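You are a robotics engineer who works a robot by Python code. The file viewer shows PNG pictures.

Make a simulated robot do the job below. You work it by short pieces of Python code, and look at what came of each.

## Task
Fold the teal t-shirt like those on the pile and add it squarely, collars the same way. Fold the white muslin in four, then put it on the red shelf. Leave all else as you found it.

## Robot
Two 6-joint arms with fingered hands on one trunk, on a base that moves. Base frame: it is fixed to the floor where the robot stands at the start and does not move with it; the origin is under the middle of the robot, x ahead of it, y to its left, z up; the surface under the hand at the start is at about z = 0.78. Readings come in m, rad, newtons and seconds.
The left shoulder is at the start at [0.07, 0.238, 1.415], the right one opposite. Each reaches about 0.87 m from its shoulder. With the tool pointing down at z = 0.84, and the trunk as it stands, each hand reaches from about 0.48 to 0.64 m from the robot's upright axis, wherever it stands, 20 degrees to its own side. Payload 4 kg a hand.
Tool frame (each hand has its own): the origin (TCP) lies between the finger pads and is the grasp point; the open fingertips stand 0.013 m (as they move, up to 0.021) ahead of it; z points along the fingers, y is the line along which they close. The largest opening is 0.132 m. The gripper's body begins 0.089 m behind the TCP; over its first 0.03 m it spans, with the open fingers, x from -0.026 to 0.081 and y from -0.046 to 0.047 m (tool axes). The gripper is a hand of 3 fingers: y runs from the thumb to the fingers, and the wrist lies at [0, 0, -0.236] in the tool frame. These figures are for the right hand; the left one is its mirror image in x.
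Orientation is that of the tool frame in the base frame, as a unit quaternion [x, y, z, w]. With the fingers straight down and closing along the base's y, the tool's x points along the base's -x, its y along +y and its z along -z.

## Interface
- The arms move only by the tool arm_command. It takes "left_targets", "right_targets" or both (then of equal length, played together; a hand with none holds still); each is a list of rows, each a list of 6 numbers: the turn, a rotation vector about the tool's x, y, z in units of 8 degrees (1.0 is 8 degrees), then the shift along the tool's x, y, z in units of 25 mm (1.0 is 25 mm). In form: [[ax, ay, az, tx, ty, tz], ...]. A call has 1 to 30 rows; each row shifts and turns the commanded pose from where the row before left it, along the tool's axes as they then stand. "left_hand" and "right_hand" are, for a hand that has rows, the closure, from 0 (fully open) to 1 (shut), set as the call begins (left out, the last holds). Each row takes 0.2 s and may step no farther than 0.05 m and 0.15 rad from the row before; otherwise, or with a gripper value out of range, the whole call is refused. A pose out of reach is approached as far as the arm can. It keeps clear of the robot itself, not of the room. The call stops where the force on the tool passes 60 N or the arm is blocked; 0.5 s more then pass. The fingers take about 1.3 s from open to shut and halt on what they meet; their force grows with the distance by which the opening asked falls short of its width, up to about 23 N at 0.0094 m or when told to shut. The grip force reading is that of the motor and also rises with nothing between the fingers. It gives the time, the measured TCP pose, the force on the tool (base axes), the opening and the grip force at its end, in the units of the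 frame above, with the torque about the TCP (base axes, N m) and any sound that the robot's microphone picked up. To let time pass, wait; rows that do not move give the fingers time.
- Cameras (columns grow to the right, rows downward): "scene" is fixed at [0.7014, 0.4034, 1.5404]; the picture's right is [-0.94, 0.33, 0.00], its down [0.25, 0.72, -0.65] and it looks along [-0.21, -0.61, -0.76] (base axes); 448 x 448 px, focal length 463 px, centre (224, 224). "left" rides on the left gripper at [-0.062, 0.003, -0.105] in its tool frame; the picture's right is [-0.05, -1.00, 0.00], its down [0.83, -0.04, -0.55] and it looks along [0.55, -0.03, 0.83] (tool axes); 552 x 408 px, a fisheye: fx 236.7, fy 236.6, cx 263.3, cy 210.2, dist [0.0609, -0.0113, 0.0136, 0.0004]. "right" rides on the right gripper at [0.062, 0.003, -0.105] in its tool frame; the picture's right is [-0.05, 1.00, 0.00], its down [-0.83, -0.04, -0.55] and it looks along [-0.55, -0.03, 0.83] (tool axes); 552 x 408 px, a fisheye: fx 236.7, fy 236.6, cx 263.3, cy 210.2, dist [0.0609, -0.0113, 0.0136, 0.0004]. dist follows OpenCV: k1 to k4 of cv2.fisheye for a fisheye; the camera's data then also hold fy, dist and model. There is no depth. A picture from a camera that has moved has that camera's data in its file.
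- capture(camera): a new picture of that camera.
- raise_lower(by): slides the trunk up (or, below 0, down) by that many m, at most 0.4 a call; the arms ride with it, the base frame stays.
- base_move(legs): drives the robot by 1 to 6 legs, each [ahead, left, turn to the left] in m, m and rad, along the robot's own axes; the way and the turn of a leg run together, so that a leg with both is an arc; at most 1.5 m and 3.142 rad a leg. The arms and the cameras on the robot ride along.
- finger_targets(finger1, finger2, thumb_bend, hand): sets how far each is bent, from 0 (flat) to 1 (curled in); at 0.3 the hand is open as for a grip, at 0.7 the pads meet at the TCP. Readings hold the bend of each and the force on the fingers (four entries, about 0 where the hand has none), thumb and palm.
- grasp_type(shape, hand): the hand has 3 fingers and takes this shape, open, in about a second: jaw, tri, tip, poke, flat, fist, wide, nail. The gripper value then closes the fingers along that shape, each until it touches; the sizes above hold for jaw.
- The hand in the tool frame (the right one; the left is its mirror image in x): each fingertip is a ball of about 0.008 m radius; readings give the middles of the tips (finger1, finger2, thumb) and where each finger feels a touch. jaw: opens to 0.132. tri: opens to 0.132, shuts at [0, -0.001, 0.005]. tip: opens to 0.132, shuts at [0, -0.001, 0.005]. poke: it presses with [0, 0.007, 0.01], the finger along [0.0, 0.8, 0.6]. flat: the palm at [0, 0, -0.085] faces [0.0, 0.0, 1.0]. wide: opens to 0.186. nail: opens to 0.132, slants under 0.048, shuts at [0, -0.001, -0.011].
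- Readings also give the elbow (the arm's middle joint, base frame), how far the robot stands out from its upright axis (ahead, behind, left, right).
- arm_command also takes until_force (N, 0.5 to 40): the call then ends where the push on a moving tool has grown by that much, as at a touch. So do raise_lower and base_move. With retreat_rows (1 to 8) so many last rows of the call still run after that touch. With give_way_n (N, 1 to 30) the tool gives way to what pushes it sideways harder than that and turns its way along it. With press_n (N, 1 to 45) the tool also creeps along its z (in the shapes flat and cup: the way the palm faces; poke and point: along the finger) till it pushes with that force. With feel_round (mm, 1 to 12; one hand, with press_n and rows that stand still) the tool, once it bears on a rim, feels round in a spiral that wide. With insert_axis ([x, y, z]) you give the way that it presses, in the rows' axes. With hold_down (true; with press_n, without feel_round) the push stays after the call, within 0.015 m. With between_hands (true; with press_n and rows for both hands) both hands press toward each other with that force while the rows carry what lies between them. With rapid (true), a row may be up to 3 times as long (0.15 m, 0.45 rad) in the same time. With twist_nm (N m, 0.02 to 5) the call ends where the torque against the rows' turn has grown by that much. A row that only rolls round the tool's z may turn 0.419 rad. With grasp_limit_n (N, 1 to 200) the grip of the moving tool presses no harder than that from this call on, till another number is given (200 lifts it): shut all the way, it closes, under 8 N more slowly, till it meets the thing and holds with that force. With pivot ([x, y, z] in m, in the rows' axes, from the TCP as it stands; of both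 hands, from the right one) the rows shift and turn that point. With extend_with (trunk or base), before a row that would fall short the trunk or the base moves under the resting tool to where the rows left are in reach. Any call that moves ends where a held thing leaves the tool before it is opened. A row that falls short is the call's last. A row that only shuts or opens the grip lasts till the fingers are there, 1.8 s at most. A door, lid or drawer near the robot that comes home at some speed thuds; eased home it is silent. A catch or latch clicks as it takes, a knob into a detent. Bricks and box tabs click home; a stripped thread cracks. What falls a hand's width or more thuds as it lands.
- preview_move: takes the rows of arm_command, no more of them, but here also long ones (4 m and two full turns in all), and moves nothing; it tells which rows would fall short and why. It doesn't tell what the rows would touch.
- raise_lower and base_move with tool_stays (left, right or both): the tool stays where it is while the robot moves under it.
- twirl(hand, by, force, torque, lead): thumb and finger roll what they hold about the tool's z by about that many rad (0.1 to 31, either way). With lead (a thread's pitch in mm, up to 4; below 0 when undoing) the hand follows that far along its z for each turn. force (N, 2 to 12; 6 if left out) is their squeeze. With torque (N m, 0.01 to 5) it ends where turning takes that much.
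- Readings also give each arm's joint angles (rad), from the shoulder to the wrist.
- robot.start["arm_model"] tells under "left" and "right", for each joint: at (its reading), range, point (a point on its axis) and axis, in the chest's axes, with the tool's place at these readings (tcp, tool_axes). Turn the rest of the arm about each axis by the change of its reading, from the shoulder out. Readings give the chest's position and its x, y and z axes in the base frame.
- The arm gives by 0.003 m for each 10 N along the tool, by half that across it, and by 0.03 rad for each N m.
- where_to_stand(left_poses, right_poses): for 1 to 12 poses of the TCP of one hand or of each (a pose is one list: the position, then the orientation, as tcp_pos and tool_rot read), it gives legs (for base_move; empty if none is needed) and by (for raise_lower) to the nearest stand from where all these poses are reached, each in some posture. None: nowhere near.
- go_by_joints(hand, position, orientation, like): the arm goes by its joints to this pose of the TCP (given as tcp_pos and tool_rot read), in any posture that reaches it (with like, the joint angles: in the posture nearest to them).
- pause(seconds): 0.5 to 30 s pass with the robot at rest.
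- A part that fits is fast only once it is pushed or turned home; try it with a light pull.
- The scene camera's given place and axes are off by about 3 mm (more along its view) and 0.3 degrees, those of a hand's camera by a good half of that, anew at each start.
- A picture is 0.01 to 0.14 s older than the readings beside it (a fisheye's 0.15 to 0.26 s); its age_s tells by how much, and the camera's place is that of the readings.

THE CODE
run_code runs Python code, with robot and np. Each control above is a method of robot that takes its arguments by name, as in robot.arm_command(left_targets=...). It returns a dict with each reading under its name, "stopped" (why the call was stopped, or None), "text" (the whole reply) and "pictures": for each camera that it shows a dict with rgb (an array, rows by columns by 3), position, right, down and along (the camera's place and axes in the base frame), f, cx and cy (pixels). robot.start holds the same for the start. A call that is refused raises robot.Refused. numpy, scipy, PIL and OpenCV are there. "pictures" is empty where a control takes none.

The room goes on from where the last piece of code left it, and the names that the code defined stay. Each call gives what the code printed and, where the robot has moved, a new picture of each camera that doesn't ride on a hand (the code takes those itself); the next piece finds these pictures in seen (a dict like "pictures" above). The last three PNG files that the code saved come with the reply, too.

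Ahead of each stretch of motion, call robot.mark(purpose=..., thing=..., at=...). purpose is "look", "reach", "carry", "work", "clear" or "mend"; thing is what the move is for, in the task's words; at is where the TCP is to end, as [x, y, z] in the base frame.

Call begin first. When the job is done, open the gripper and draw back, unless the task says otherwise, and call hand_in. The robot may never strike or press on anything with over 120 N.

Request:
begin()

```text
The code runs in /workdir/runs/start0.
clock: 0.0
left_tcp_pos: [0.5448, 0.2367, 0.929]
left_tool_rot: [0.001, 1.0, 0.001, 0.0]
left_force: [0.0, 0.0, 0.0]
left_moment: [0.0, 0.0, 0.0]
left_width: 0.1318
left_grip_force: 0.0
left_shape: jaw
left_bend: [0.3, 0.3, 0.3]
left_finger forces: [0.0, 0.0, 0.1, 0.0, 0.0, 0.1]
left_fingertips: [[-0.0117, 0.0742, 0.0057], [0.0124, 0.0735, 0.0051], [-0.0005, -0.0754, 0.004]]
left_joint angles: [0.417, 0.0, 0.0, 1.351, 0.0, -1.765, 1.569]
left_elbow: [0.227, 0.238, 1.134]
right_tcp_pos: [0.3305, -0.4348, 0.9834]
right_tool_rot: [0.0, 1.0, 0.002, -0.001]
right_force: [0.0, 0.0, 0.0]
right_moment: [0.0, 0.0, 0.0]
right_width: 0.1318
right_grip_force: 0.0
right_shape: jaw
right_bend: [0.3, 0.3, 0.3]
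right_finger forces: [0.1, 0.0, 0.1, 0.0, 0.1, 0.0]
right_fingertips: [[0.0119, 0.074, 0.0053], [-0.0127, 0.0742, 0.0045], [0.0001, -0.0749, 0.0041]]
right_joint angles: [-0.567, 1.445, 0.0, 2.061, 1.182, -1.131, -1.028]
right_elbow: [0.074, -0.556, 1.366]
trunk travel left (down, up): [-0.861, 0.079]
robot x, y, heading: [-0.0031, -0.0004, 0.002]
stands out: [0.63, 0.24, 0.32, 0.63]
chest position: [0.0029, -0.0015, 1.415]
chest axes: [[1.0, 0.0, -0.0021], [0.0, 1.0, 0.001], [0.0021, -0.001, 1.0]]
at 0 s; pictures: scene
```

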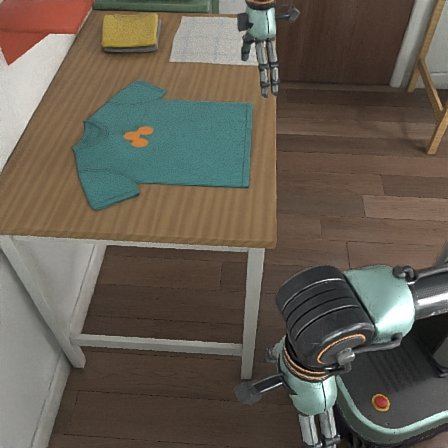

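```python
from PIL import Image
import cv2, os
print(robot.start.keys())
P={}
for c in ['scene','left','right']:
    r=robot.capture(camera=c)
    p=r['pictures'][c]; P[c]=p
    print(c,{k:v for k,v in p.items() if k!='rgb'})
    im=Image.fromarray(p['rgb'])
    im.resize((im.width*(3 if c=='scene' else 2),im.height*(3 if c=='scene' else 2)),Image.LANCZOS).save(f'{c}0.png')
print(robot.start['arm_model'])
print(os.getcwd())
```

```text
dict_keys(['stopped', 'text', 'clock', 'left_tcp_pos', 'left_tool_rot', 'left_force', 'left_moment', 'left_width', 'left_grip_force', 'left_shape', 'left_bend', 'left_finger forces', 'left_fingertips', 'left_joint angles', 'left_elbow', 'right_tcp_pos', 'right_tool_rot', 'right_force', 'right_moment', 'right_width', 'right_grip_force', 'right_shape', 'right_bend', 'right_finger forces', 'right_fingertips', 'right_joint angles', 'right_elbow', 'trunk travel left (down, up)', 'robot x, y, heading', 'stands out', 'chest position', 'chest axes', 'pictures', 'arm_model'])
scene {'position': array([0.7014, 0.4034, 1.5404]), 'right': array([-0.9436,  0.3312,  0.    ]), 'down': array([ 0.2522,  0.7186, -0.6481]), 'along': array([-0.2146, -0.6115, -0.7616]), 'f': 462.7, 'cx': 224.0, 'cy': 224.0, 'age_s': 0.1}
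left {'position': array([0.6044, 0.2406, 1.0347]), 'right': array([ 0.0511, -0.9987, -0.0013]), 'down': array([-0.8303, -0.0433,  0.5556]), 'along': array([-0.5549, -0.0274, -0.8315]), 'f': 236.7, 'cx': 263.3, 'cy': 210.2, 'fy': 236.6, 'dist': array([ 0.0609, -0.0113,  0.0136,  0.0004]), 'model': 'fisheye', 'age_s': 0.199}
right {'position': array([ 0.2672, -0.4315,  1.0888]), 'right': array([0.052 , 0.9986, 0.0034]), 'down': array([ 0.8324, -0.0452,  0.5524]), 'along': array([ 0.5518, -0.0258, -0.8335]), 'f': 236.7, 'cx': 263.3, 'cy': 210.2, 'fy': 236.6, 'dist': array([ 0.0609, -0.0113,  0.0136,  0.0004]), 'model': 'fisheye', 'age_s': 0.186}
{'left': {'at': [0.41661, -0.00017, 0.0, 1.35054, -0.00035, -1.7647, 1.56923], 'range': [[-1.15192, 2.96706], [-0.40143, 2.56563], [0.0, 0.0], [0.03491, 2.51327], [-2.86234, 2.86234], [-2.00713, 2.00713], [-3.00197, 3.00197]], 'point': [[0.0671, 0.1693, 0.0004], [0.0671, 0.2391, 0.0003], [0.1062, 0.239, -0.0875], [0.2247, 0.2388, -0.2804], [0.3296, 0.2388, -0.2898], [0.5399, 0.2388, -0.2475], [0.5402, 0.2388, -0.3025]], 'axis': [[0.0, -1.0, 0.001], [0.9136, 0.0004, 0.4066], [0.0, 0.0, 0.0], [-0.0001, -1.0, 0.0012], [-0.9804, -0.0002, -0.1972], [0.0, -1.0, 0.0008], [-0.0045, 0.0008, 1.0]], 'slides': [False, False, False, False, False, False, False], 'tcp': [0.541, 0.2386, -0.4838], 'tool_axes': [[-1.0, 0.0015, -0.0045], [0.0015, 1.0, -0.0007], [0.0045, -0.0008, -1.0]]}, 'right': {'at': [-0.56723, 1.44531, 0.0, 2.06141, 1.18089, -1.1315, -1.0287], 'range': [[-1.15192, 2.96706], [-0.40143, 2.56563], [0.0, 0.0], [0.03491, 2.51327], [-2.86234, 2.86234], [-2.00713, 2.00713], [-3.00197, 3.00197]], 'point': [[0.0671, -0.1664, 0.0007], [0.0671, -0.2362, 0.0008], [0.0606, -0.3316, -0.0092], [0.0709, -0.5543, -0.0488], [0.1594, -0.5333, -0.1018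], [0.3259, -0.4331, -0.1925], [0.326, -0.433, -0.2475]], 'axis': [[0.0, -1.0, 0.001], [-0.8445, 0.0006, 0.5356], [0.0, 0.0, 0.0], [0.5314, -0.1243, 0.838], [0.7764, 0.4671, -0.4231], [0.5153, -0.857, -0.0003], [0.002, 0.0016, -1.0]], 'slides': [False, False, False, False, False, False, False], 'tcp': [0.3264, -0.4327, -0.4289], 'tool_axes': [[-1.0, 0.0007, -0.002], [0.0007, 1.0, 0.0016], [0.002, 0.0016, -1.0]]}}
/workdir/runs/start0
at 0 s; pictures: scene0.png, left0.png, right0.png
```

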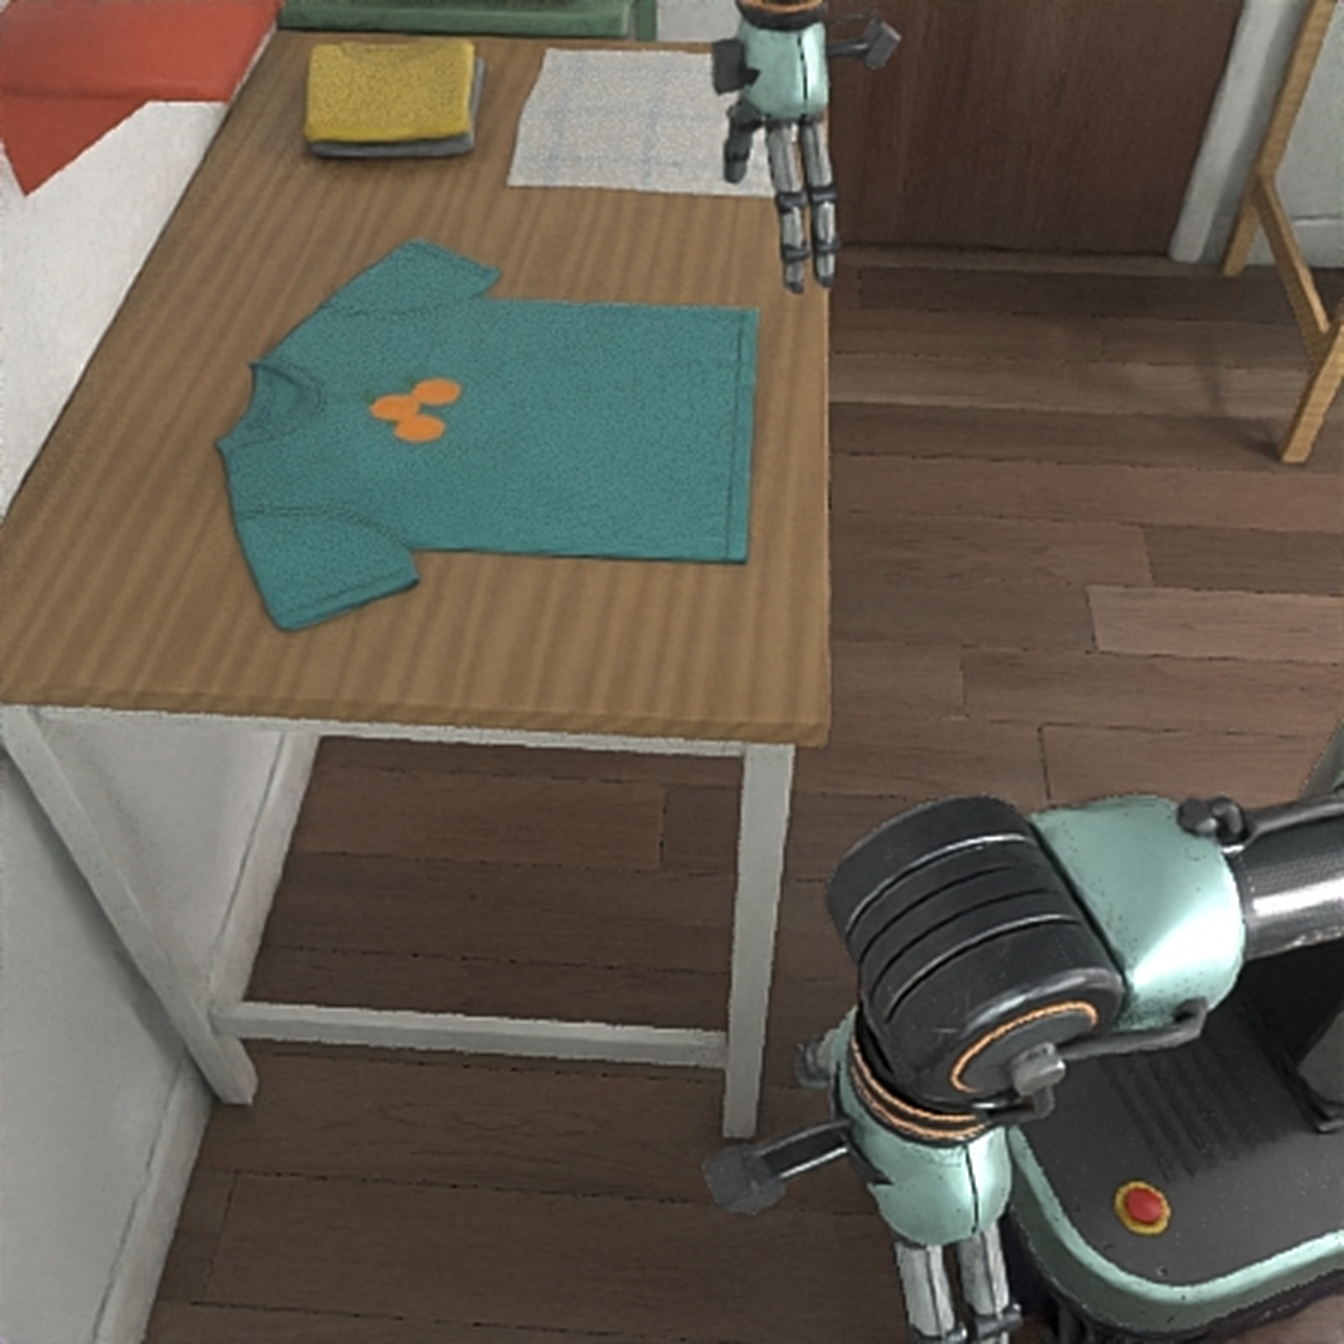

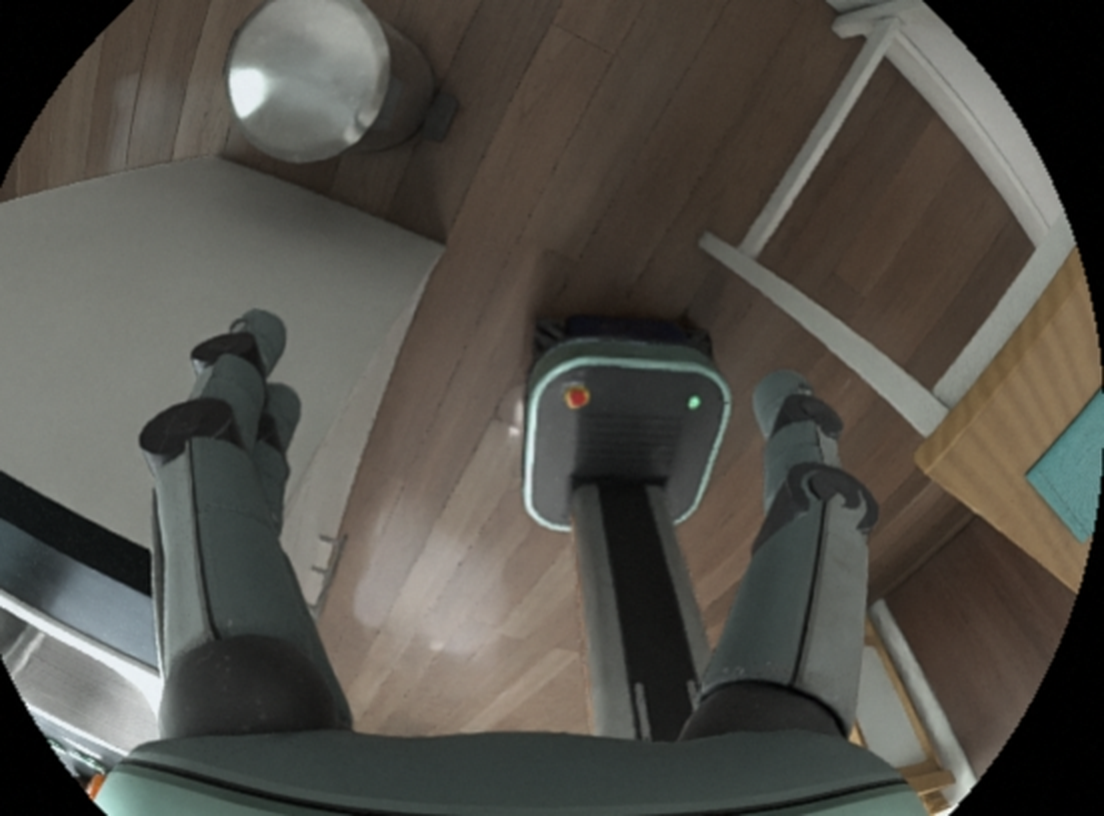

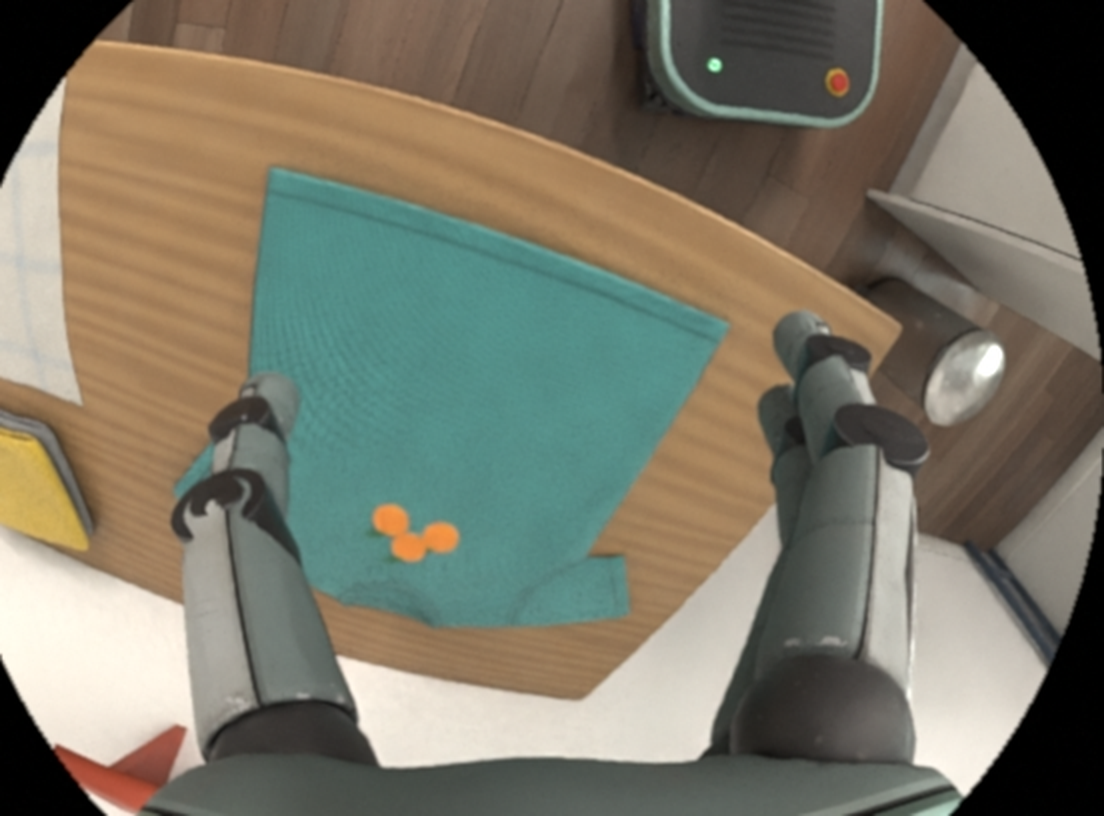

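```python
from scipy.spatial.transform import Rotation as Rot
def proj(p,X):
    X=np.asarray(X,float); d=X-p['position']
    x=d@p['right'];y=d@p['down'];z=d@p['along']
    if p.get('model')=='fisheye':
        r=np.hypot(x,y); th=np.arctan2(r,z); k=p['dist']
        td=th*(1+k[0]*th**2+k[1]*th**4+k[2]*th**6+k[3]*th**8)
        s=td/np.maximum(r,1e-9)
        u=p['cx']+p['f']*x*s; v=p['cy']+p['fy']*y*s
        bad=th>1.35
    else:
        u=p['cx']+p['f']*x/z; v=p['cy']+p['f']*y/z; bad=z<=0
    u=np.where(bad,-1e4,u); v=np.where(bad,-1e4,v)
    return np.stack([u,v],-1)
def ray(p,u,v):
    x=(u-p['cx'])/p['f']; y=(v-p['cy'])/p.get('fy',p['f'])
    if p.get('model')=='fisheye':
        td=np.hypot(x,y); th=td; k=p['dist']
        for i in range(30):
            th-= (th*(1+k[0]*th**2+k[1]*th**4+k[2]*th**6+k[3]*th**8)-td)/(1+3*k[0]*th**2+5*k[1]*th**4+7*k[2]*th**6+9*k[3]*th**8)
        s=np.sin(th)/max(td,1e-9); d=x*s*p['right']+y*s*p['down']+np.cos(th)*p['along']
    else: d=x*p['right']+y*p['down']+p['along']
    return d/np.linalg.norm(d)
def onz(p,u,v,z=0.78):
    d=ray(p,u,v); return p['position']+d*(z-p['position'][2])/d[2]
def tri(obs):
    A=np.zeros((3,3));b=np.zeros(3)
    for p,u,v in obs:
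        d=ray(p,u,v);M=np.eye(3)-np.outer(d,d);A+=M;b+=M@p['position']
    X=np.linalg.solve(A,b)
    return X,[float(np.linalg.norm(np.cross(X-p['position'],ray(p,u,v)))) for p,u,v in obs]
s=P['scene'];r_=P['right']
for n,a,b in [('hemR',(758,310),(272,168)),('hemL',(747,562),(729,325)),('tablecorner',(829,724),(901,326)),('dot',(436,391),(391,520)),('dot2',(419,428),(441,537)),('dot3',(394,407),(409,547)),('muslin',(509,184),(82,405)),('slv',(419,582),(624,556)),('slv2',(285,631),(628,614))]:
    print(n,tri([(s,a[0]/3-.33,a[1]/3-.33),(r_,b[0]/2-.25,b[1]/2-.25)]))
for n,a in [('tc',(829,724)),('tfar',(829,45)),('tb',(0,690)),('tbfar',(278,32)),('wall',(0,520))]:
    print(n,onz(s,a[0]/3-.33,a[1]/3-.33))
```

```text
hemR (array([ 0.26480633, -0.59966059,  0.77738372]), [0.0009953958016716339, 0.0009953958016713567])
hemL (array([ 0.39586876, -0.29116701,  0.78251746]), [0.001410751520613739, 0.0014107515206137516])
tablecorner (array([ 0.39696263, -0.12670352,  0.77890562]), [0.002749756066228145, 0.002749756066228065])
dot (array([ 0.57518968, -0.57485481,  0.78256196]), [0.0007058851807161871, 0.0007058851807160666])
dot2 (array([ 0.5997839 , -0.5308835 ,  0.78237123]), [0.0010104404162918795, 0.001010440416291745])
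dot3 (array([ 0.61397374, -0.56580824,  0.78214787]), [0.0008149480502577902, 0.0008149480502578448])
muslin (array([ 0.42766553, -0.88602438,  0.78024574]), [0.0006095597074973168, 0.0006095597074971541])
slv (array([ 0.63904273, -0.35319487,  0.78236755]), [0.0013339518770429687, 0.0013339518770430225])
slv2 (array([ 0.74392976, -0.33815248,  0.78259956]), [0.00023298036381897696, 0.00023298036381889513])
tc [ 0.39993363 -0.12701866  0.78      ]
tfar [-0.00438271 -1.05666987  0.78      ]
tb [ 0.94445227 -0.35080185  0.78      ]
tbfar [ 0.59851502 -1.30313813  0.78      ]
wall [ 0.93837453 -0.53450044  0.78      ]
at 0 s; pictures: none, as the robot has not moved
```

```python
from PIL import ImageDraw
TH=np.radians(-23.0)
U=np.array([np.cos(TH),np.sin(TH),0]);V=np.array([-np.sin(TH),np.cos(TH),0]);Z=np.array([0,0,1.])
def W(u,v,z): return u*U+v*V+z*Z
def T(X): return np.array([X@U,X@V,X[2]])
def ortho(p,u0,u1,v0,v1,z=0.782,res=0.001,grid=0.05,name=None,gain=1.0):
    us=np.arange(u1,u0,-res);vs=np.arange(v1,v0,-res)
    X=us[:,None,None]*U+vs[None,:,None]*V+z*Z
    q=proj(p,X).astype(np.float32)
    img=cv2.remap(np.ascontiguousarray(p['rgb']),q[...,0],q[...,1],cv2.INTER_CUBIC)
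    img=np.clip(img.astype(float)*gain,0,255).astype(np.uint8)
    im=Image.fromarray(img)
    if grid:
        d=ImageDraw.Draw(im,'RGBA')
        for a in np.arange(np.ceil(u0/grid)*grid,u1,grid):
            y=(u1-a)/res; d.line([(0,y),(im.width,y)],fill=(255,255,255,60)); d.text((2,y-11),f'{a:.2f}',fill=(255,255,0,255))
        for a in np.arange(np.ceil(v0/grid)*grid,v1,grid):
            x=(v1-a)/res; d.line([(x,0),(x,im.height)],fill=(255,255,255,60)); d.text((x+2,2),f'{a:.2f}',fill=(255,255,0,255))
    if name: im.save(name)
    return im
def avg(c,n=6):
    ps=[robot.capture(camera=c)['pictures'][c] for i in range(n)]
    p=dict(ps[0]); p['rgb']=np.mean([q['rgb'].astype(float) for q in ps],0).round().astype(np.uint8); return p
S0=avg('scene',10); R0=avg('right',6)
ortho(S0,0.35,1.15,-1.1,0.1,name='o1.png'); ortho(R0,0.35,1.15,-1.1,0.1,name='o2.png')
Image.fromarray(S0['rgb'][0:90,0:280]).resize((1400,450),Image.LANCZOS).save('o3.png')
```

```text
at 0 s; pictures: o1.png, o2.png, o3.png
```

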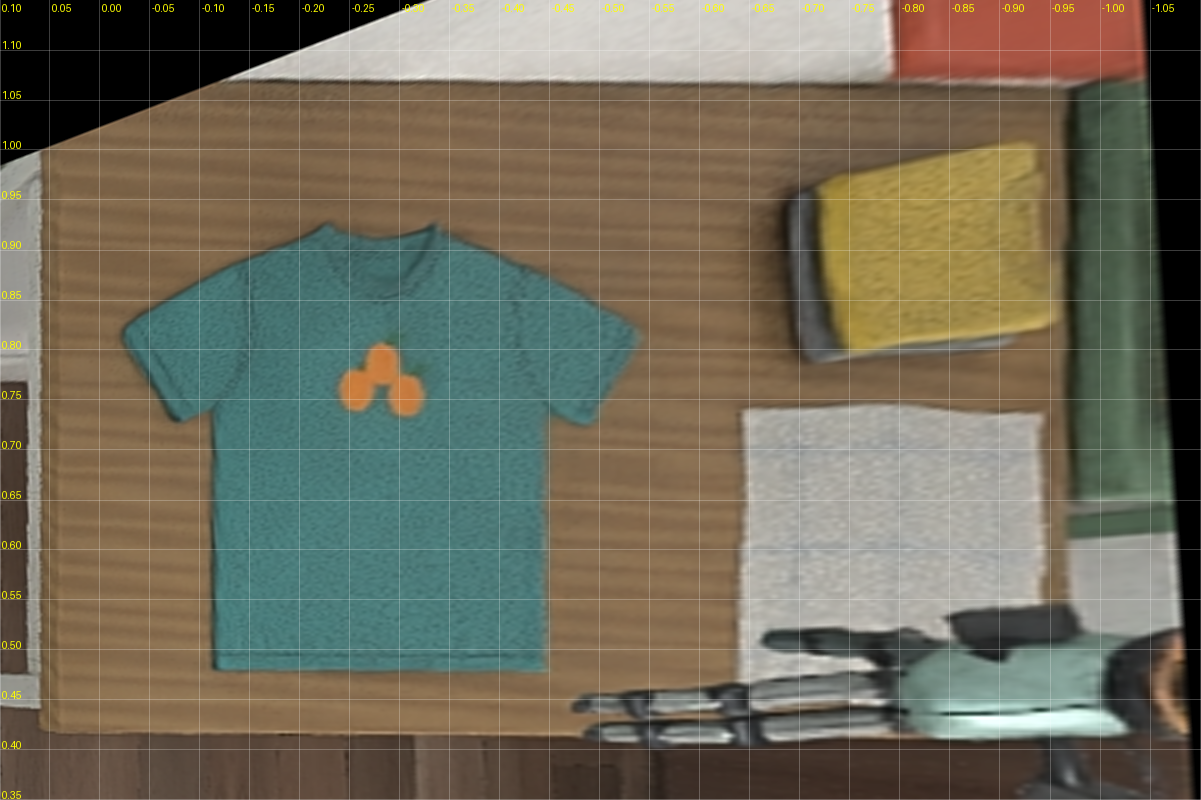

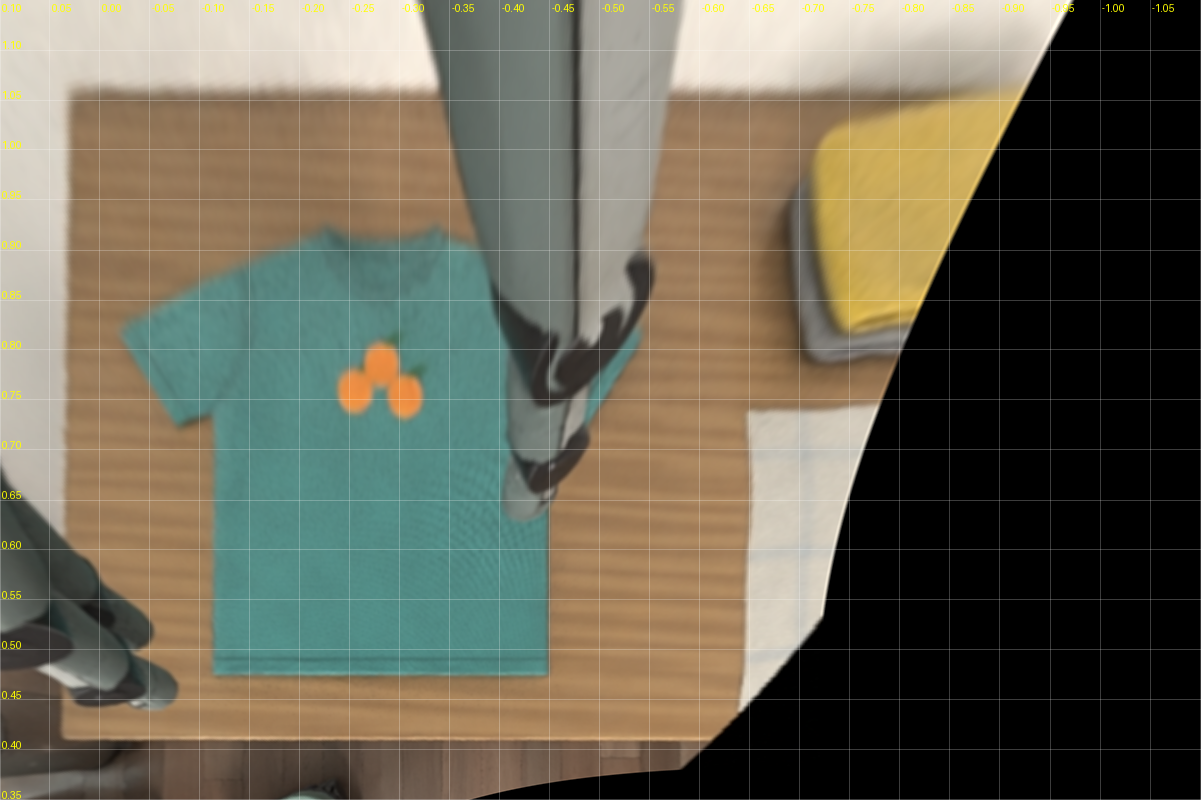

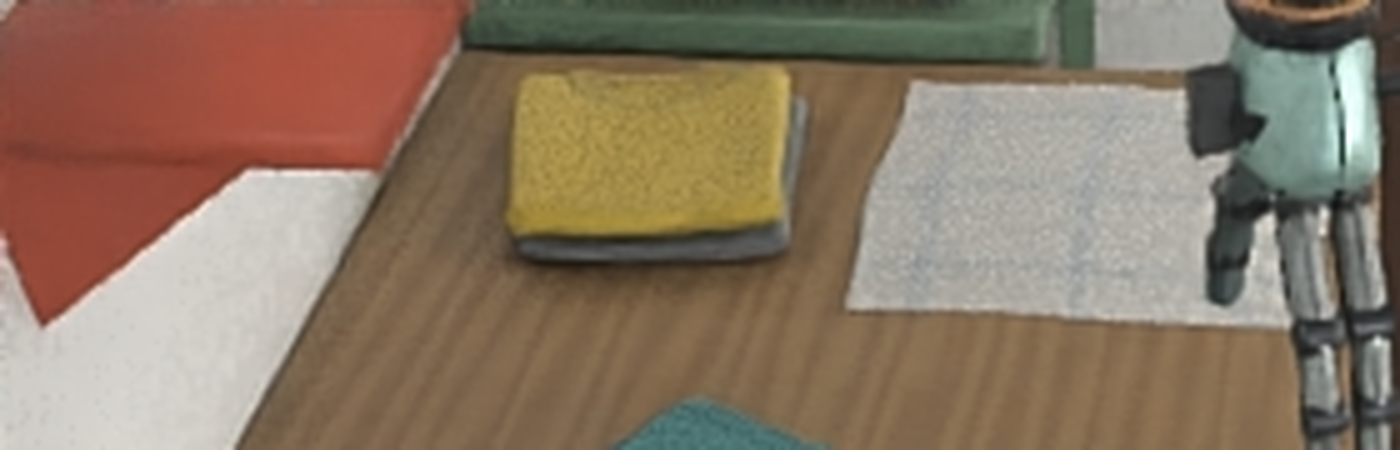

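```python
S0=avg('scene',30); R0=avg('right',12)
def crop(p,x0,y0,x1,y1,k,name,st=False):
    a=p['rgb'][y0:y1,x0:x1].astype(float)
    if st: 
        lo,hi=np.percentile(a,1),np.percentile(a,99); a=(a-lo)/(hi-lo)*255
    Image.fromarray(np.clip(a,0,255).astype(np.uint8)).resize(((x1-x0)*k,(y1-y0)*k),Image.BICUBIC).save(name)
crop(S0,90,0,175,65,14,'a.png',True)
crop(R0,0,180,130,408,6,'b.png',True)
def onu(p,a,b,u):
    d=ray(p,a,b); return T(p['position']+d*(u-p['position']@U)/(d@U))
print('bracket tip',onu(S0,28/3-.33,195/3-.33,1.065), onu(R0,185/2,727/2,1.065))
print(onu(S0,0,150/3,1.065),onu(S0,0,30/3,1.065))
for u in (0.8,0.85,0.9,0.95): print(u,onu(S0,228/3,100/3,u),onu(S0,280/3,0,u),onu(S0,148/3,100/3,u))
```

```text
bracket tip [ 1.065      -0.326216    0.94510742] [ 1.065      -0.49490648  0.94118655]
[ 1.065      -0.31299022  0.98993556] [ 1.065      -0.37492528  1.05326107]
0.8 [ 0.8        -0.1246228   1.13508345] [ 0.8        -0.25127185  1.13748513] [ 0.8        -0.02092606  1.18828838]
0.85 [ 0.85       -0.24803074  1.07012447] [ 0.85       -0.39497749  1.07291106] [ 0.85      -0.1277148  1.1318564]
0.9 [ 0.9        -0.37143867  1.00516549] [ 0.9        -0.53868312  1.00833699] [ 0.9        -0.23450354  1.07542443]
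0.95 [ 0.95       -0.49484661  0.94020651] [ 0.95       -0.68238876  0.94376292] [ 0.95       -0.34129229  1.01899246]
at 0 s; pictures: a.png, b.png
```

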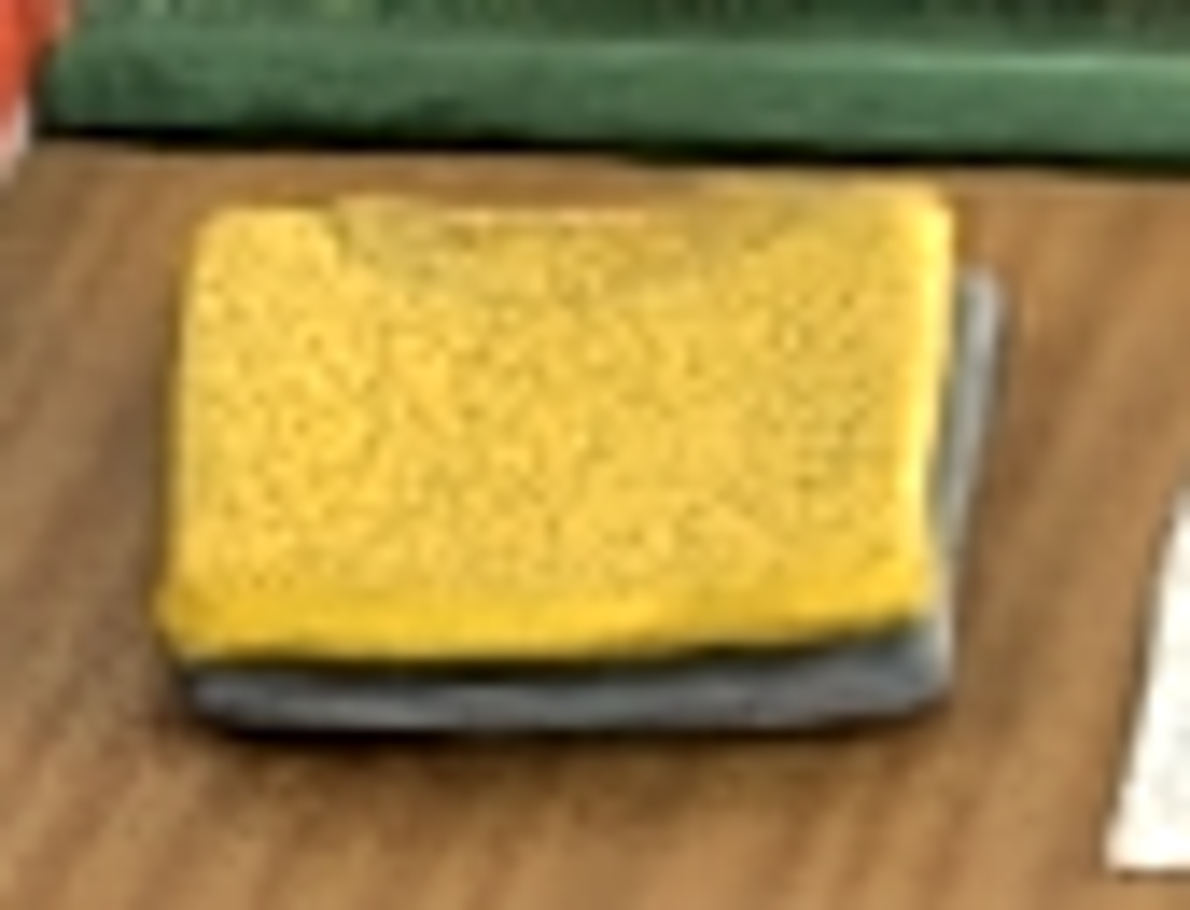

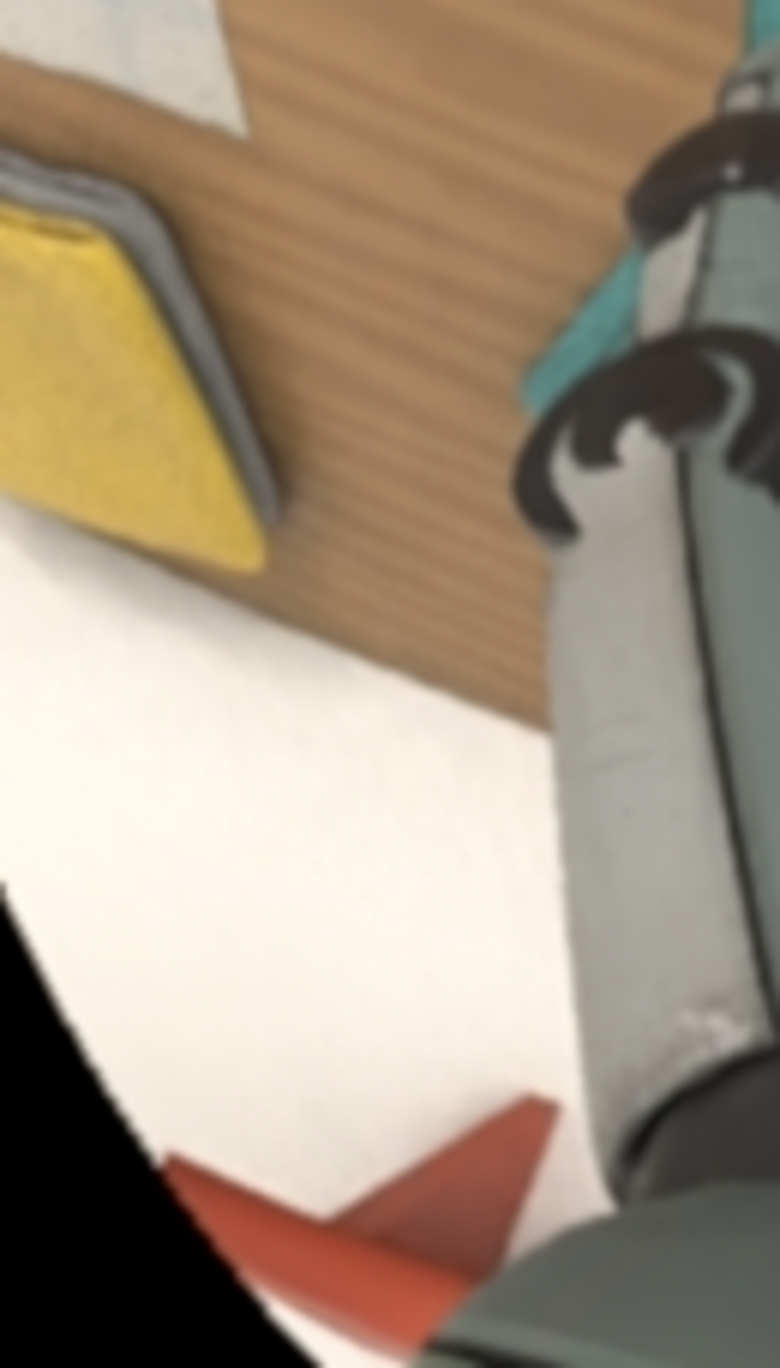

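```python
np.set_printoptions(precision=4,suppress=True)
print('shelf far wall corner (right cam)',onu(R0,168/6,180+1155/6,1.062))
print('bracket bottom',onu(R0,530/6,180+1097/6,1.062),onu(R0,558/6,180+1105/6,1.062))
print('bracket top front', [onu(R0,328/6,180+1222/6,u) for u in (0.9,0.95,1.0)])
crop(S0,0,0,110,80,10,'a.png')
# pile corners
print('yellow near-left-fold corner', T(tri([(S0,90+935/14-.5,605/14-.5),(R0,105/6-.5,180+232/6-.5)])[0]))
print('yellow far-left-fold corner', T(tri([(S0,90+165/14-.5,600/14-.5),(R0,258/6-.5,180+570/6-.5)])[0]))
ortho(S0,0.7,1.1,-1.0,-0.6,z=0.812,res=0.0005,name='b.png')
print(robot.capture(camera='scene')['text'])
```

```text
shelf far wall corner (right cam) [ 1.062  -0.6341  1.0232]
bracket bottom [ 1.062  -0.5044  0.944 ] [ 1.062  -0.4922  0.943 ]
bracket top front [array([ 0.9   , -0.4938,  1.0381]), array([ 0.95  , -0.5145,  1.0329]), array([ 1.    , -0.5352,  1.0277])]
yellow near-left-fold corner [ 0.7877 -0.7117  0.8044]
yellow far-left-fold corner [ 0.9527 -0.6811  0.815 ]
taken
at 0 s; pictures: a.png, b.png
```

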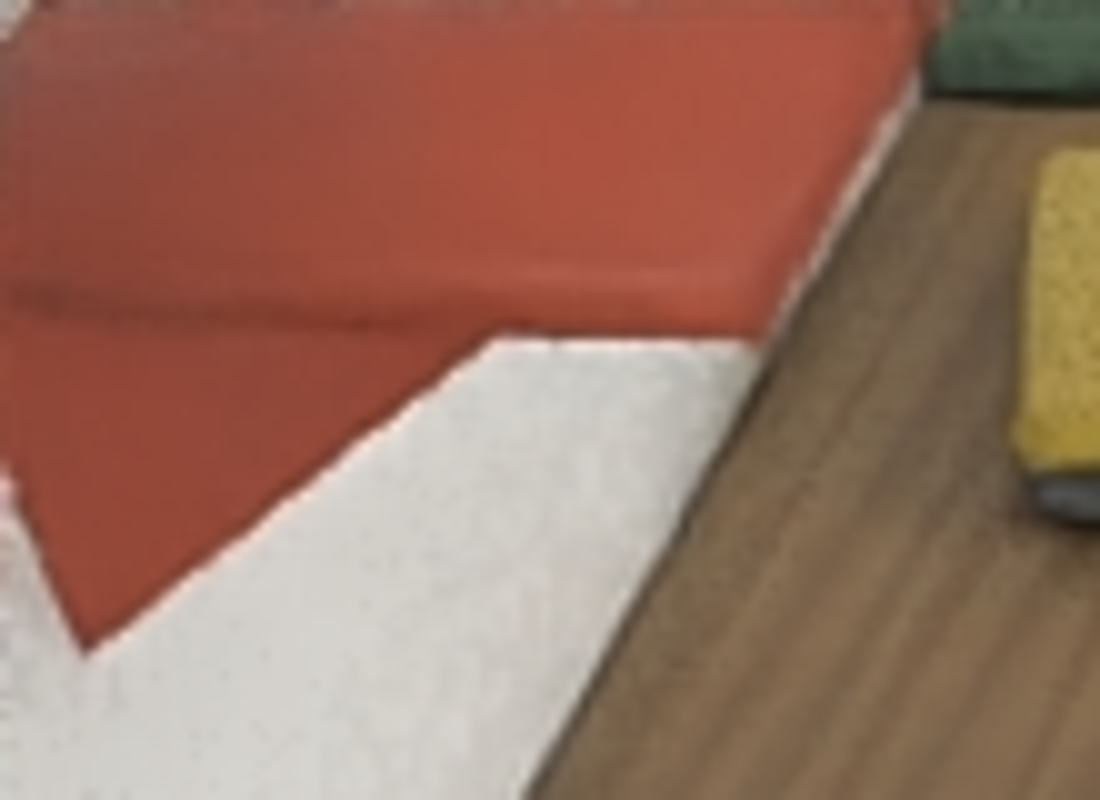

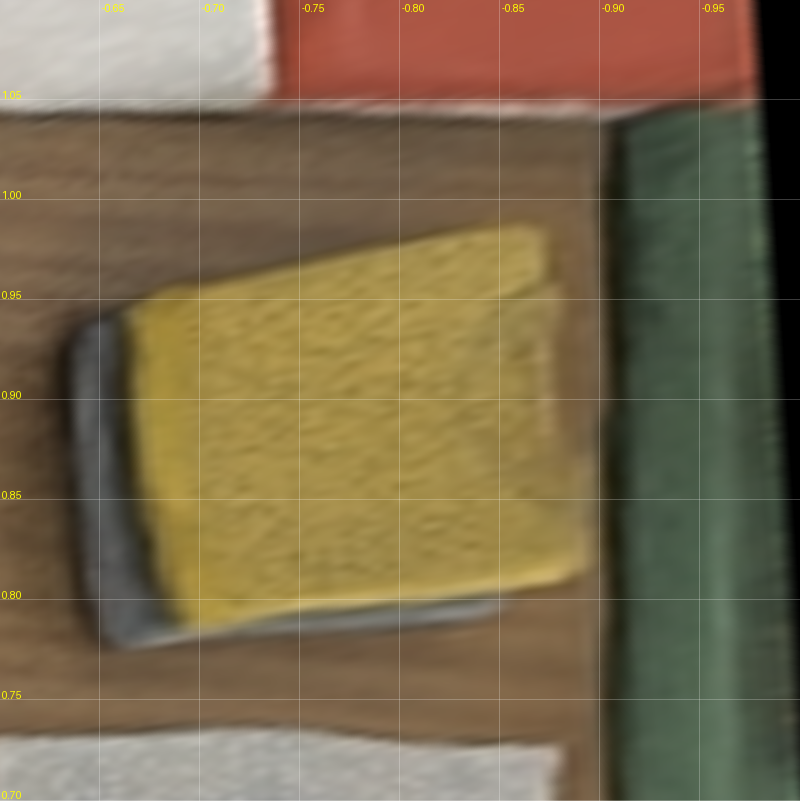

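```python
l=P['left']
X,e=tri([(l,577/2,396/2),(r_,837/2,82/2),(s,1142/3,1207/3)]);print('button',X,e)
X,e=tri([(l,694/2,402/2),(r_,714/2,65/2)]);print('led',X,e); hz=X[2]
for a in [(625,358),(545,368),(527,440),(728,400),(715,372),(560,527),(690,515)]: print(onz(l,a[0]/2,a[1]/2,hz))
for a in [(570,318),(690,325),(538,325),(710,335)]: print('low',onz(l,a[0]/2,a[1]/2,0.03))
print('leg foot',T(onz(s,740/3,1137/3,0)),T(onz(s,725/3,1137/3,0)),T(onz(s,757/3,1137/3,0)),T(onz(l,705/2,238/2,0)))
print('back leg foot',T(onz(s,235/3,1103/3,0)))
for k in ['left','right']:
    m=robot.start['arm_model'][k]; print(k, np.array(m['point']))
import inspect
print([x for x in dir(robot) if not x.startswith('_')])
```

```text
button [0.1423 0.1211 0.2529] [0.001673931891952156, 0.004515433566569482, 0.002856712519848109]
led [ 0.1422 -0.1165  0.2538] [0.0026232641414467143, 0.0026232641414465903]
[0.2315 0.0401 0.2538]
[0.2017 0.1868 0.2538]
[0.0352 0.2116 0.2538]
[ 0.1541 -0.1902  0.2538]
[ 0.2151 -0.1444  0.2538]
[-0.2172  0.1199  0.2538]
[-0.1703 -0.1925  0.2538]
low [0.217  0.1238 0.03  ]
low [ 0.2219 -0.1604  0.03  ]
low [0.1957 0.195  0.03  ]
low [ 0.2012 -0.2165  0.03  ]
leg foot [0.4506 0.0233 0.    ] [0.4676 0.0244 0.    ] [0.4313 0.022  0.    ] [0.455  0.0127 0.    ]
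back leg foot [1.0327 0.0204 0.    ]
left [[ 0.0671  0.1693  0.0004]
 [ 0.0671  0.2391  0.0003]
 [ 0.1062  0.239  -0.0875]
 [ 0.2247  0.2388 -0.2804]
 [ 0.3296  0.2388 -0.2898]
 [ 0.5399  0.2388 -0.2475]
 [ 0.5402  0.2388 -0.3025]]
right [[ 0.0671 -0.1664  0.0007]
 [ 0.0671 -0.2362  0.0008]
 [ 0.0606 -0.3316 -0.0092]
 [ 0.0709 -0.5543 -0.0488]
 [ 0.1594 -0.5333 -0.1018]
 [ 0.3259 -0.4331 -0.1925]
 [ 0.326  -0.433  -0.2475]]
['Refused', 'start']
at 0 s; pictures: none, as the robot has not moved
```

```python
from scipy.optimize import least_squares
AM={k:{a:np.array(b) for a,b in v.items()} for k,v in robot.start['arm_model'].items()}
def fk(h,q):
    m=AM[h]; R=np.eye(3); t=np.zeros(3); pts=[]
    for i in range(7):
        pts.append(R@m['point'][i]+t)
        if i==2: continue
        a=m['axis'][i]/np.linalg.norm(m['axis'][i]); Ri=Rot.from_rotvec(a*(q[i]-m['at'][i])).as_matrix()
        t=t+R@(m['point'][i]-Ri@m['point'][i]); R=R@Ri
    return R@m['tcp']+t, R@m['tool_axes'].T, np.array(pts)
def ik(h,p,R,q0=None):
    m=AM[h]; idx=[0,1,3,4,5,6]; q0=np.array(m['at'] if q0 is None else q0,float)
    lo=m['range'][idx,0]+.02;hi=m['range'][idx,1]-.02
    def f(x):
        q=np.zeros(7);q[idx]=x; pp,RR,_=fk(h,q)
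        return np.r_[pp-p,0.2*Rot.from_matrix(RR.T@R).as_rotvec()]
    r=least_squares(f,np.clip(q0[idx],lo+1e-4,hi-1e-4),bounds=(lo,hi),xtol=1e-6,ftol=1e-8); q=np.zeros(7);q[idx]=r.x
    return q,np.linalg.norm(r.fun)
RD=np.diag([-1.,1,-1])
def RT(yaw=0,lean=0,side=0):
    # in table axes: yaw about up; lean>0: fingers point ahead (+u); side>0: fingers point left (+v)
    return Rot.from_euler('x',side,degrees=True).as_matrix()@Rot.from_euler('y',-lean,degrees=True).as_matrix()@Rot.from_euler('z',yaw,degrees=True).as_matrix()@RD
QH={'left':[0.417,0,0,1.351,0,-1.765,1.569],'right':[0.417,0,0,1.351,0,-1.765,-1.569]}
def test(h,p,R,st,q0=None):
    Rb=Rot.from_euler('z',st[3] if len(st)>3 else 0,degrees=True).as_matrix(); c=np.array(st[:3])
    q,e=ik(h,Rb.T@(np.array(p)-c),Rb.T@R,q0 or QH[h]); pts=fk(h,q)[2]@Rb.T+c
    return q,e,pts
for st in [(0.15,-0.28,1.35),(0.2,-0.28,1.35),(0.2,-0.28,1.30)]:
    print(st)
    for h,p,R in [('left',(0.81,-0.05,0.8),RT()),('left',(0.81,-0.35,0.81),RT(0,15)),('right',(0.5,-0.14,0.8),RT()),('right',(0.5,-0.26,0.8),RT()),('right',(0.5,-0.2,0.88),RT()),('right',(0.80,-0.51,0.8),RT(0,10)),('left',(0.5,-0.42,0.8),RT()),('left',(0.88,-0.23,0.8),RT(0,30)),('left',(0.5,-0.23,0.8),RT(0,0))]:
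        q,e,pts=test(h,p,R,st); print(h,p,'err %.4f'%e,q.round(2),'elb',pts[3].round(2),'wr',pts[5].round(2))
```

```text
(0.15, -0.28, 1.35)
left (0.81, -0.05, 0.8) err 0.0225 [ 0.97 -0.01  0.    0.19 -0.01 -1.08  1.59] elb [ 0.5  -0.05  1.2 ] wr [ 0.78 -0.05  1.04]
left (0.81, -0.35, 0.81) err 0.0508 [ 0.94 -0.38  0.    0.14 -0.21 -0.77  1.95] elb [ 0.48 -0.16  1.2 ] wr [ 0.72 -0.28  1.04]
right (0.5, -0.14, 0.8) err 0.1485 [ 0.34 -0.38  0.    0.86  0.15 -1.47 -1.43] elb [ 0.34 -0.4   1.08] wr [ 0.62 -0.31  0.95]
right (0.5, -0.26, 0.8) err 0.0880 [-0.01 -0.38  0.    1.49 -0.08 -1.63 -1.55] elb [ 0.24 -0.4   1.05] wr [ 0.56 -0.38  1.  ]
right (0.5, -0.2, 0.88) err 0.1396 [ 0.11 -0.38  0.    1.53  0.11 -1.86 -1.46] elb [ 0.28 -0.4   1.06] wr [ 0.6  -0.38  1.05]
right (0.8, -0.51, 0.8) err 0.0000 [ 0.76 -0.01  0.    0.55 -0.01 -1.14 -1.56] elb [ 0.46 -0.51  1.14] wr [ 0.76 -0.51  1.03]
left (0.5, -0.42, 0.8) err 0.1495 [ 0.35 -0.38  0.    0.82  0.15 -1.47  1.72] elb [ 0.35 -0.16  1.08] wr [ 0.62 -0.25  0.95]
left (0.88, -0.23, 0.8) err 0.0290 [ 0.89 -0.28  0.    0.19 -0.45 -0.55  2.04] elb [ 0.48 -0.13  1.18] wr [ 0.73 -0.21  1.01]
left (0.5, -0.23, 0.8) err 0.0511 [-0.11 -0.38  0.    1.67 -0.2  -1.64  1.54] elb [ 0.21 -0.16  1.05] wr [ 0.53 -0.16  1.02]
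(0.2, -0.28, 1.35)
left (0.81, -0.05, 0.8) err 0.0000 [ 0.76 -0.01  0.    0.57 -0.01 -1.33  1.58] elb [ 0.51 -0.05  1.14] wr [ 0.81 -0.05  1.04]
left (0.81, -0.35, 0.81) err 0.0478 [ 0.97 -0.38  0.    0.05 -0.15 -0.8   1.93] elb [ 0.53 -0.16  1.21] wr [ 0.77 -0.28  1.03]
right (0.5, -0.14, 0.8) err 0.1631 [ 0.06 -0.38  0.    1.19  0.18 -1.53 -1.53] elb [ 0.32 -0.4   1.06] wr [ 0.61 -0.34  0.94]
right (0.5, -0.26, 0.8) err 0.0997 [-0.19 -0.38  0.    1.66 -0.03 -1.62 -1.61] elb [ 0.24 -0.4   1.05] wr [ 0.55 -0.4   0.99]
right (0.5, -0.2, 0.88) err 0.1528 [-0.09 -0.38  0.    1.73  0.16 -1.87 -1.53] elb [ 0.27 -0.4   1.05] wr [ 0.59 -0.41  1.04]
right (0.8, -0.51, 0.8) err 0.0000 [ 0.49 -0.01  0.    1.01 -0.01 -1.33 -1.56] elb [ 0.45 -0.51  1.08] wr [ 0.76 -0.51  1.03]
left (0.5, -0.42, 0.8) err 0.1642 [ 0.07 -0.38  0.    1.18  0.19 -1.52  1.62] elb [ 0.32 -0.16  1.06] wr [ 0.61 -0.22  0.94]
left (0.88, -0.23, 0.8) err 0.0000 [ 0.71 -0.31  0.    0.47 -0.47 -0.73  1.99] elb [ 0.49 -0.14  1.14] wr [ 0.76 -0.23  1.  ]
left (0.5, -0.23, 0.8) err 0.0618 [-0.27 -0.38  0.    1.82 -0.15 -1.62  1.48] elb [ 0.22 -0.16  1.06] wr [ 0.53 -0.14  1.01]
(0.2, -0.28, 1.3)
left (0.81, -0.05, 0.8) err 0.0000 [ 0.69 -0.02  0.    0.85 -0.01 -1.55  1.58] elb [ 0.5  -0.05  1.07] wr [ 0.81 -0.05  1.04]
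left (0.81, -0.35, 0.81) err 0.0554 [ 1.06 -0.38  0.    0.05 -0.07 -0.95  1.9 ] elb [ 0.54 -0.16  1.18] wr [ 0.79 -0.28  1.03]
right (0.5, -0.14, 0.8) err 0.1781 [ 0.03 -0.38  0.    1.4   0.23 -1.71 -1.5 ] elb [ 0.31 -0.4   1.  ] wr [ 0.61 -0.37  0.94]
right (0.5, -0.26, 0.8) err 0.1120 [-0.18 -0.38  0.    1.82  0.02 -1.8  -1.61] elb [ 0.24 -0.4   1.  ] wr [ 0.56 -0.42  0.99]
right (0.5, -0.2, 0.88) err 0.1636 [-0.1  -0.38  0.    1.89  0.21 -1.99 -1.5 ] elb [ 0.27 -0.4   1.  ] wr [ 0.58 -0.42  1.04]
right (0.8, -0.51, 0.8) err 0.0000 [ 0.48 -0.01  0.    1.19 -0.01 -1.5  -1.57] elb [ 0.44 -0.51  1.03] wr [ 0.76 -0.51  1.03]
left (0.5, -0.42, 0.8) err 0.1793 [ 0.03 -0.38  0.    1.38  0.24 -1.71  1.64] elb [ 0.31 -0.16  1.  ] wr [ 0.61 -0.19  0.93]
left (0.88, -0.23, 0.8) err 0.0000 [ 0.6  -0.35  0.    0.83 -0.43 -0.95  1.86] elb [ 0.46 -0.15  1.07] wr [ 0.76 -0.23  1.  ]
left (0.5, -0.23, 0.8) err 0.0733 [-0.26 -0.38  0.    1.97 -0.12 -1.8   1.47] elb [ 0.22 -0.16  1.01] wr [ 0.53 -0.13  1.01]
at 0 s; pictures: none, as the robot has not moved
```

```python
SH={h:AM[h]['point'][1] for h in AM}
q3s=np.linspace(0.035,2.513,400)
tab=np.array([fk('left',[0,0,0,a,0,0,0])[2][5]-SH['left'] for a in q3s]); ELB=fk('left',[0,0,0,0,0,0,0])[2][3]-SH['left']
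dd=np.linalg.norm(tab,axis=1); i0=dd.argmax(); print(dd.max(),q3s[i0],dd.min(),ELB,tab[[0,100,200,300,399]])
fa=np.array([-fk('left',[0,0,0,a,0,0,0])[2][4]+fk('left',[0,0,0,a,0,0,0])[2][5] for a in q3s]); fa/=np.linalg.norm(fa,axis=1)[:,None]
def arm(h,p,zt,st):
    "p tcp, zt tool z (table axes); st=(u,v,height,heading deg). returns margins and elbow,wrist"
    c,s_=np.cos(np.radians(st[3])),np.sin(np.radians(st[3])); Rb=np.array([[c,-s_,0],[s_,c,0],[0,0,1]])
    w=np.array(p)-0.236*zt; sg=np.array([1,1 if h=='left' else -1,1])
    d=(Rb.T@(w-np.array(st[:3]))-SH[h])*sg; z=(Rb.T@zt)*sg; n=np.linalg.norm(d)
    q3=np.interp(-n,-dd[i0:],q3s[i0:]); a=np.interp(q3,q3s,tab[:,0]); b=-np.interp(q3,q3s,tab[:,2])
    q1=np.arcsin(np.clip(d[1]/b,-1,1)); q0=np.arctan2(d[0],-d[2])-np.arctan2(a,b*np.cos(q1))
    c0,s0,c1,s1=np.cos(q0),np.sin(q0),np.cos(q1),np.sin(q1)
    R=np.array([[c0,0,-s0],[0,1,0],[s0,0,c0]])@np.array([[1,0,0],[0,c1,-s1],[0,s1,c1]])
    f=R@np.array([np.interp(q3,q3s,fa[:,0]),0,np.interp(q3,q3s,fa[:,2])])
    q5=np.arccos(np.clip(f@z,-1,1))
    el=Rb@((R@ELB)*sg+SH[h])+np.array(st[:3])
    return dict(reach=dd.max()-n,q0=q0,q1=q1,q3=q3,q5=q5,el=el,w=w,m=min(dd.max()-n-0.008,(q1+0.40)*b,(2.0-q5)*0.25,(2.5-q3)*0.25,(1.5-q1)*0.1))
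print(arm('left',(0.81,-0.05,0.8),-Z,(0.2,-0.28,1.35,0)))
def shelfd(p):
    lo=np.array([0.87,-0.54,1.02]);hi=np.array([1.07,-0.30,1.045]); return np.linalg.norm(np.maximum(np.maximum(lo-p,p-hi),0))
def tilts(mx):
    out=[-Z]
    for t in np.arange(10,mx+1,10):
        for a in np.arange(0,360,30): out.append(np.array([np.sin(np.radians(t))*np.cos(np.radians(a)),np.sin(np.radians(t))*np.sin(np.radians(a)),-np.cos(np.radians(t))]))
    return out
def best(h,p,mx,st):
    bm=-9
    for zt in tilts(mx):
        r=arm(h,p,zt,st); m=min(r['m'],shelfd(r['w'])-0.06,shelfd(r['el'])-0.07)
        if m>bm: bm=m;bz=zt
    return bm,bz
def baseok(st):
    c,s_=np.cos(np.radians(st[3])),np.sin(np.radians(st[3])); m=9
    for L in [(0.45,0.02),(0.45,-0.92)]:
        d=np.array(L)-np.array(st[:2]); x=c*d[0]+s_*d[1];y=-s_*d[0]+c*d[1]
        m=min(m,np.hypot(max(abs(x)-0.24,0),max(abs(y)-0.22,0))-0.05)
    return m
from scipy.optimize import differential_evolution
def search(poses,umax=0.27,ph=(-60,60),seed=0):
    def f(st): return -min([best(h,p,mx,st)[0] for h,p,mx in poses]+[baseok(st)])
    r=differential_evolution(f,[(0.0,umax),(-0.9,0.3),(1.2,1.47),ph],maxiter=25,popsize=10,seed=seed,polish=False)
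    return r.x,-r.fun
import time;t=time.time()
for nm,ps in [('LF start L far',[('left',(0.81,-0.055,0.8),0),('right',(0.5,-0.145,0.8),0)]),
 ('LF start R far',[('right',(0.81,-0.055,0.8),0),('left',(0.5,-0.145,0.8),0)]),
 ('RF start R far',[('right',(0.80,-0.505,0.8),0),('left',(0.5,-0.415,0.8),0)]),
 ('RF start L far',[('left',(0.80,-0.505,0.8),0),('right',(0.5,-0.415,0.8),0)])]:
    print(nm,search(ps),time.time()-t)
```

```text
0.6388245997059837 0.19026315789473683 0.25347925429129764 [ 0.0305 -0.0003 -0.3205] [[ 0.0124 -0.0006 -0.6369]
 [ 0.1999 -0.0006 -0.5883]
 [ 0.3241 -0.0004 -0.4398]
 [ 0.3387 -0.0002 -0.2467]
 [ 0.2397 -0.     -0.0824]]
{'reach': np.float64(0.011442969436177286), 'q0': np.float64(0.7629755789977483), 'q1': np.float64(-0.01510623583544184), 'q3': np.float64(0.5664274845820758), 'q5': np.float64(1.3316151263197995), 'el': array([ 0.5106, -0.046 ,  1.1398]), 'w': array([ 0.81 , -0.05 ,  1.036]), 'm': np.float64(0.003442969436177286)}
LF start L far (array([  0.2697,   0.2968,   1.2511, -46.9418]), np.float64(0.025931106415925893)) 0.1815352439880371
LF start R far (array([ 0.2697, -0.4306,  1.2246, 30.421 ]), np.float64(-0.05156896368567993)) 0.3385183811187744
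RF start R far (array([ 0.246 , -0.6984,  1.3033, 21.9822]), np.float64(0.009999999999999953)) 0.49603867530822754
RF start L far (array([  0.2675,  -0.1168,   1.221 , -32.9101]), np.float64(-0.05)) 0.6550192832946777
at 0 s; pictures: none, as the robot has not moved
```

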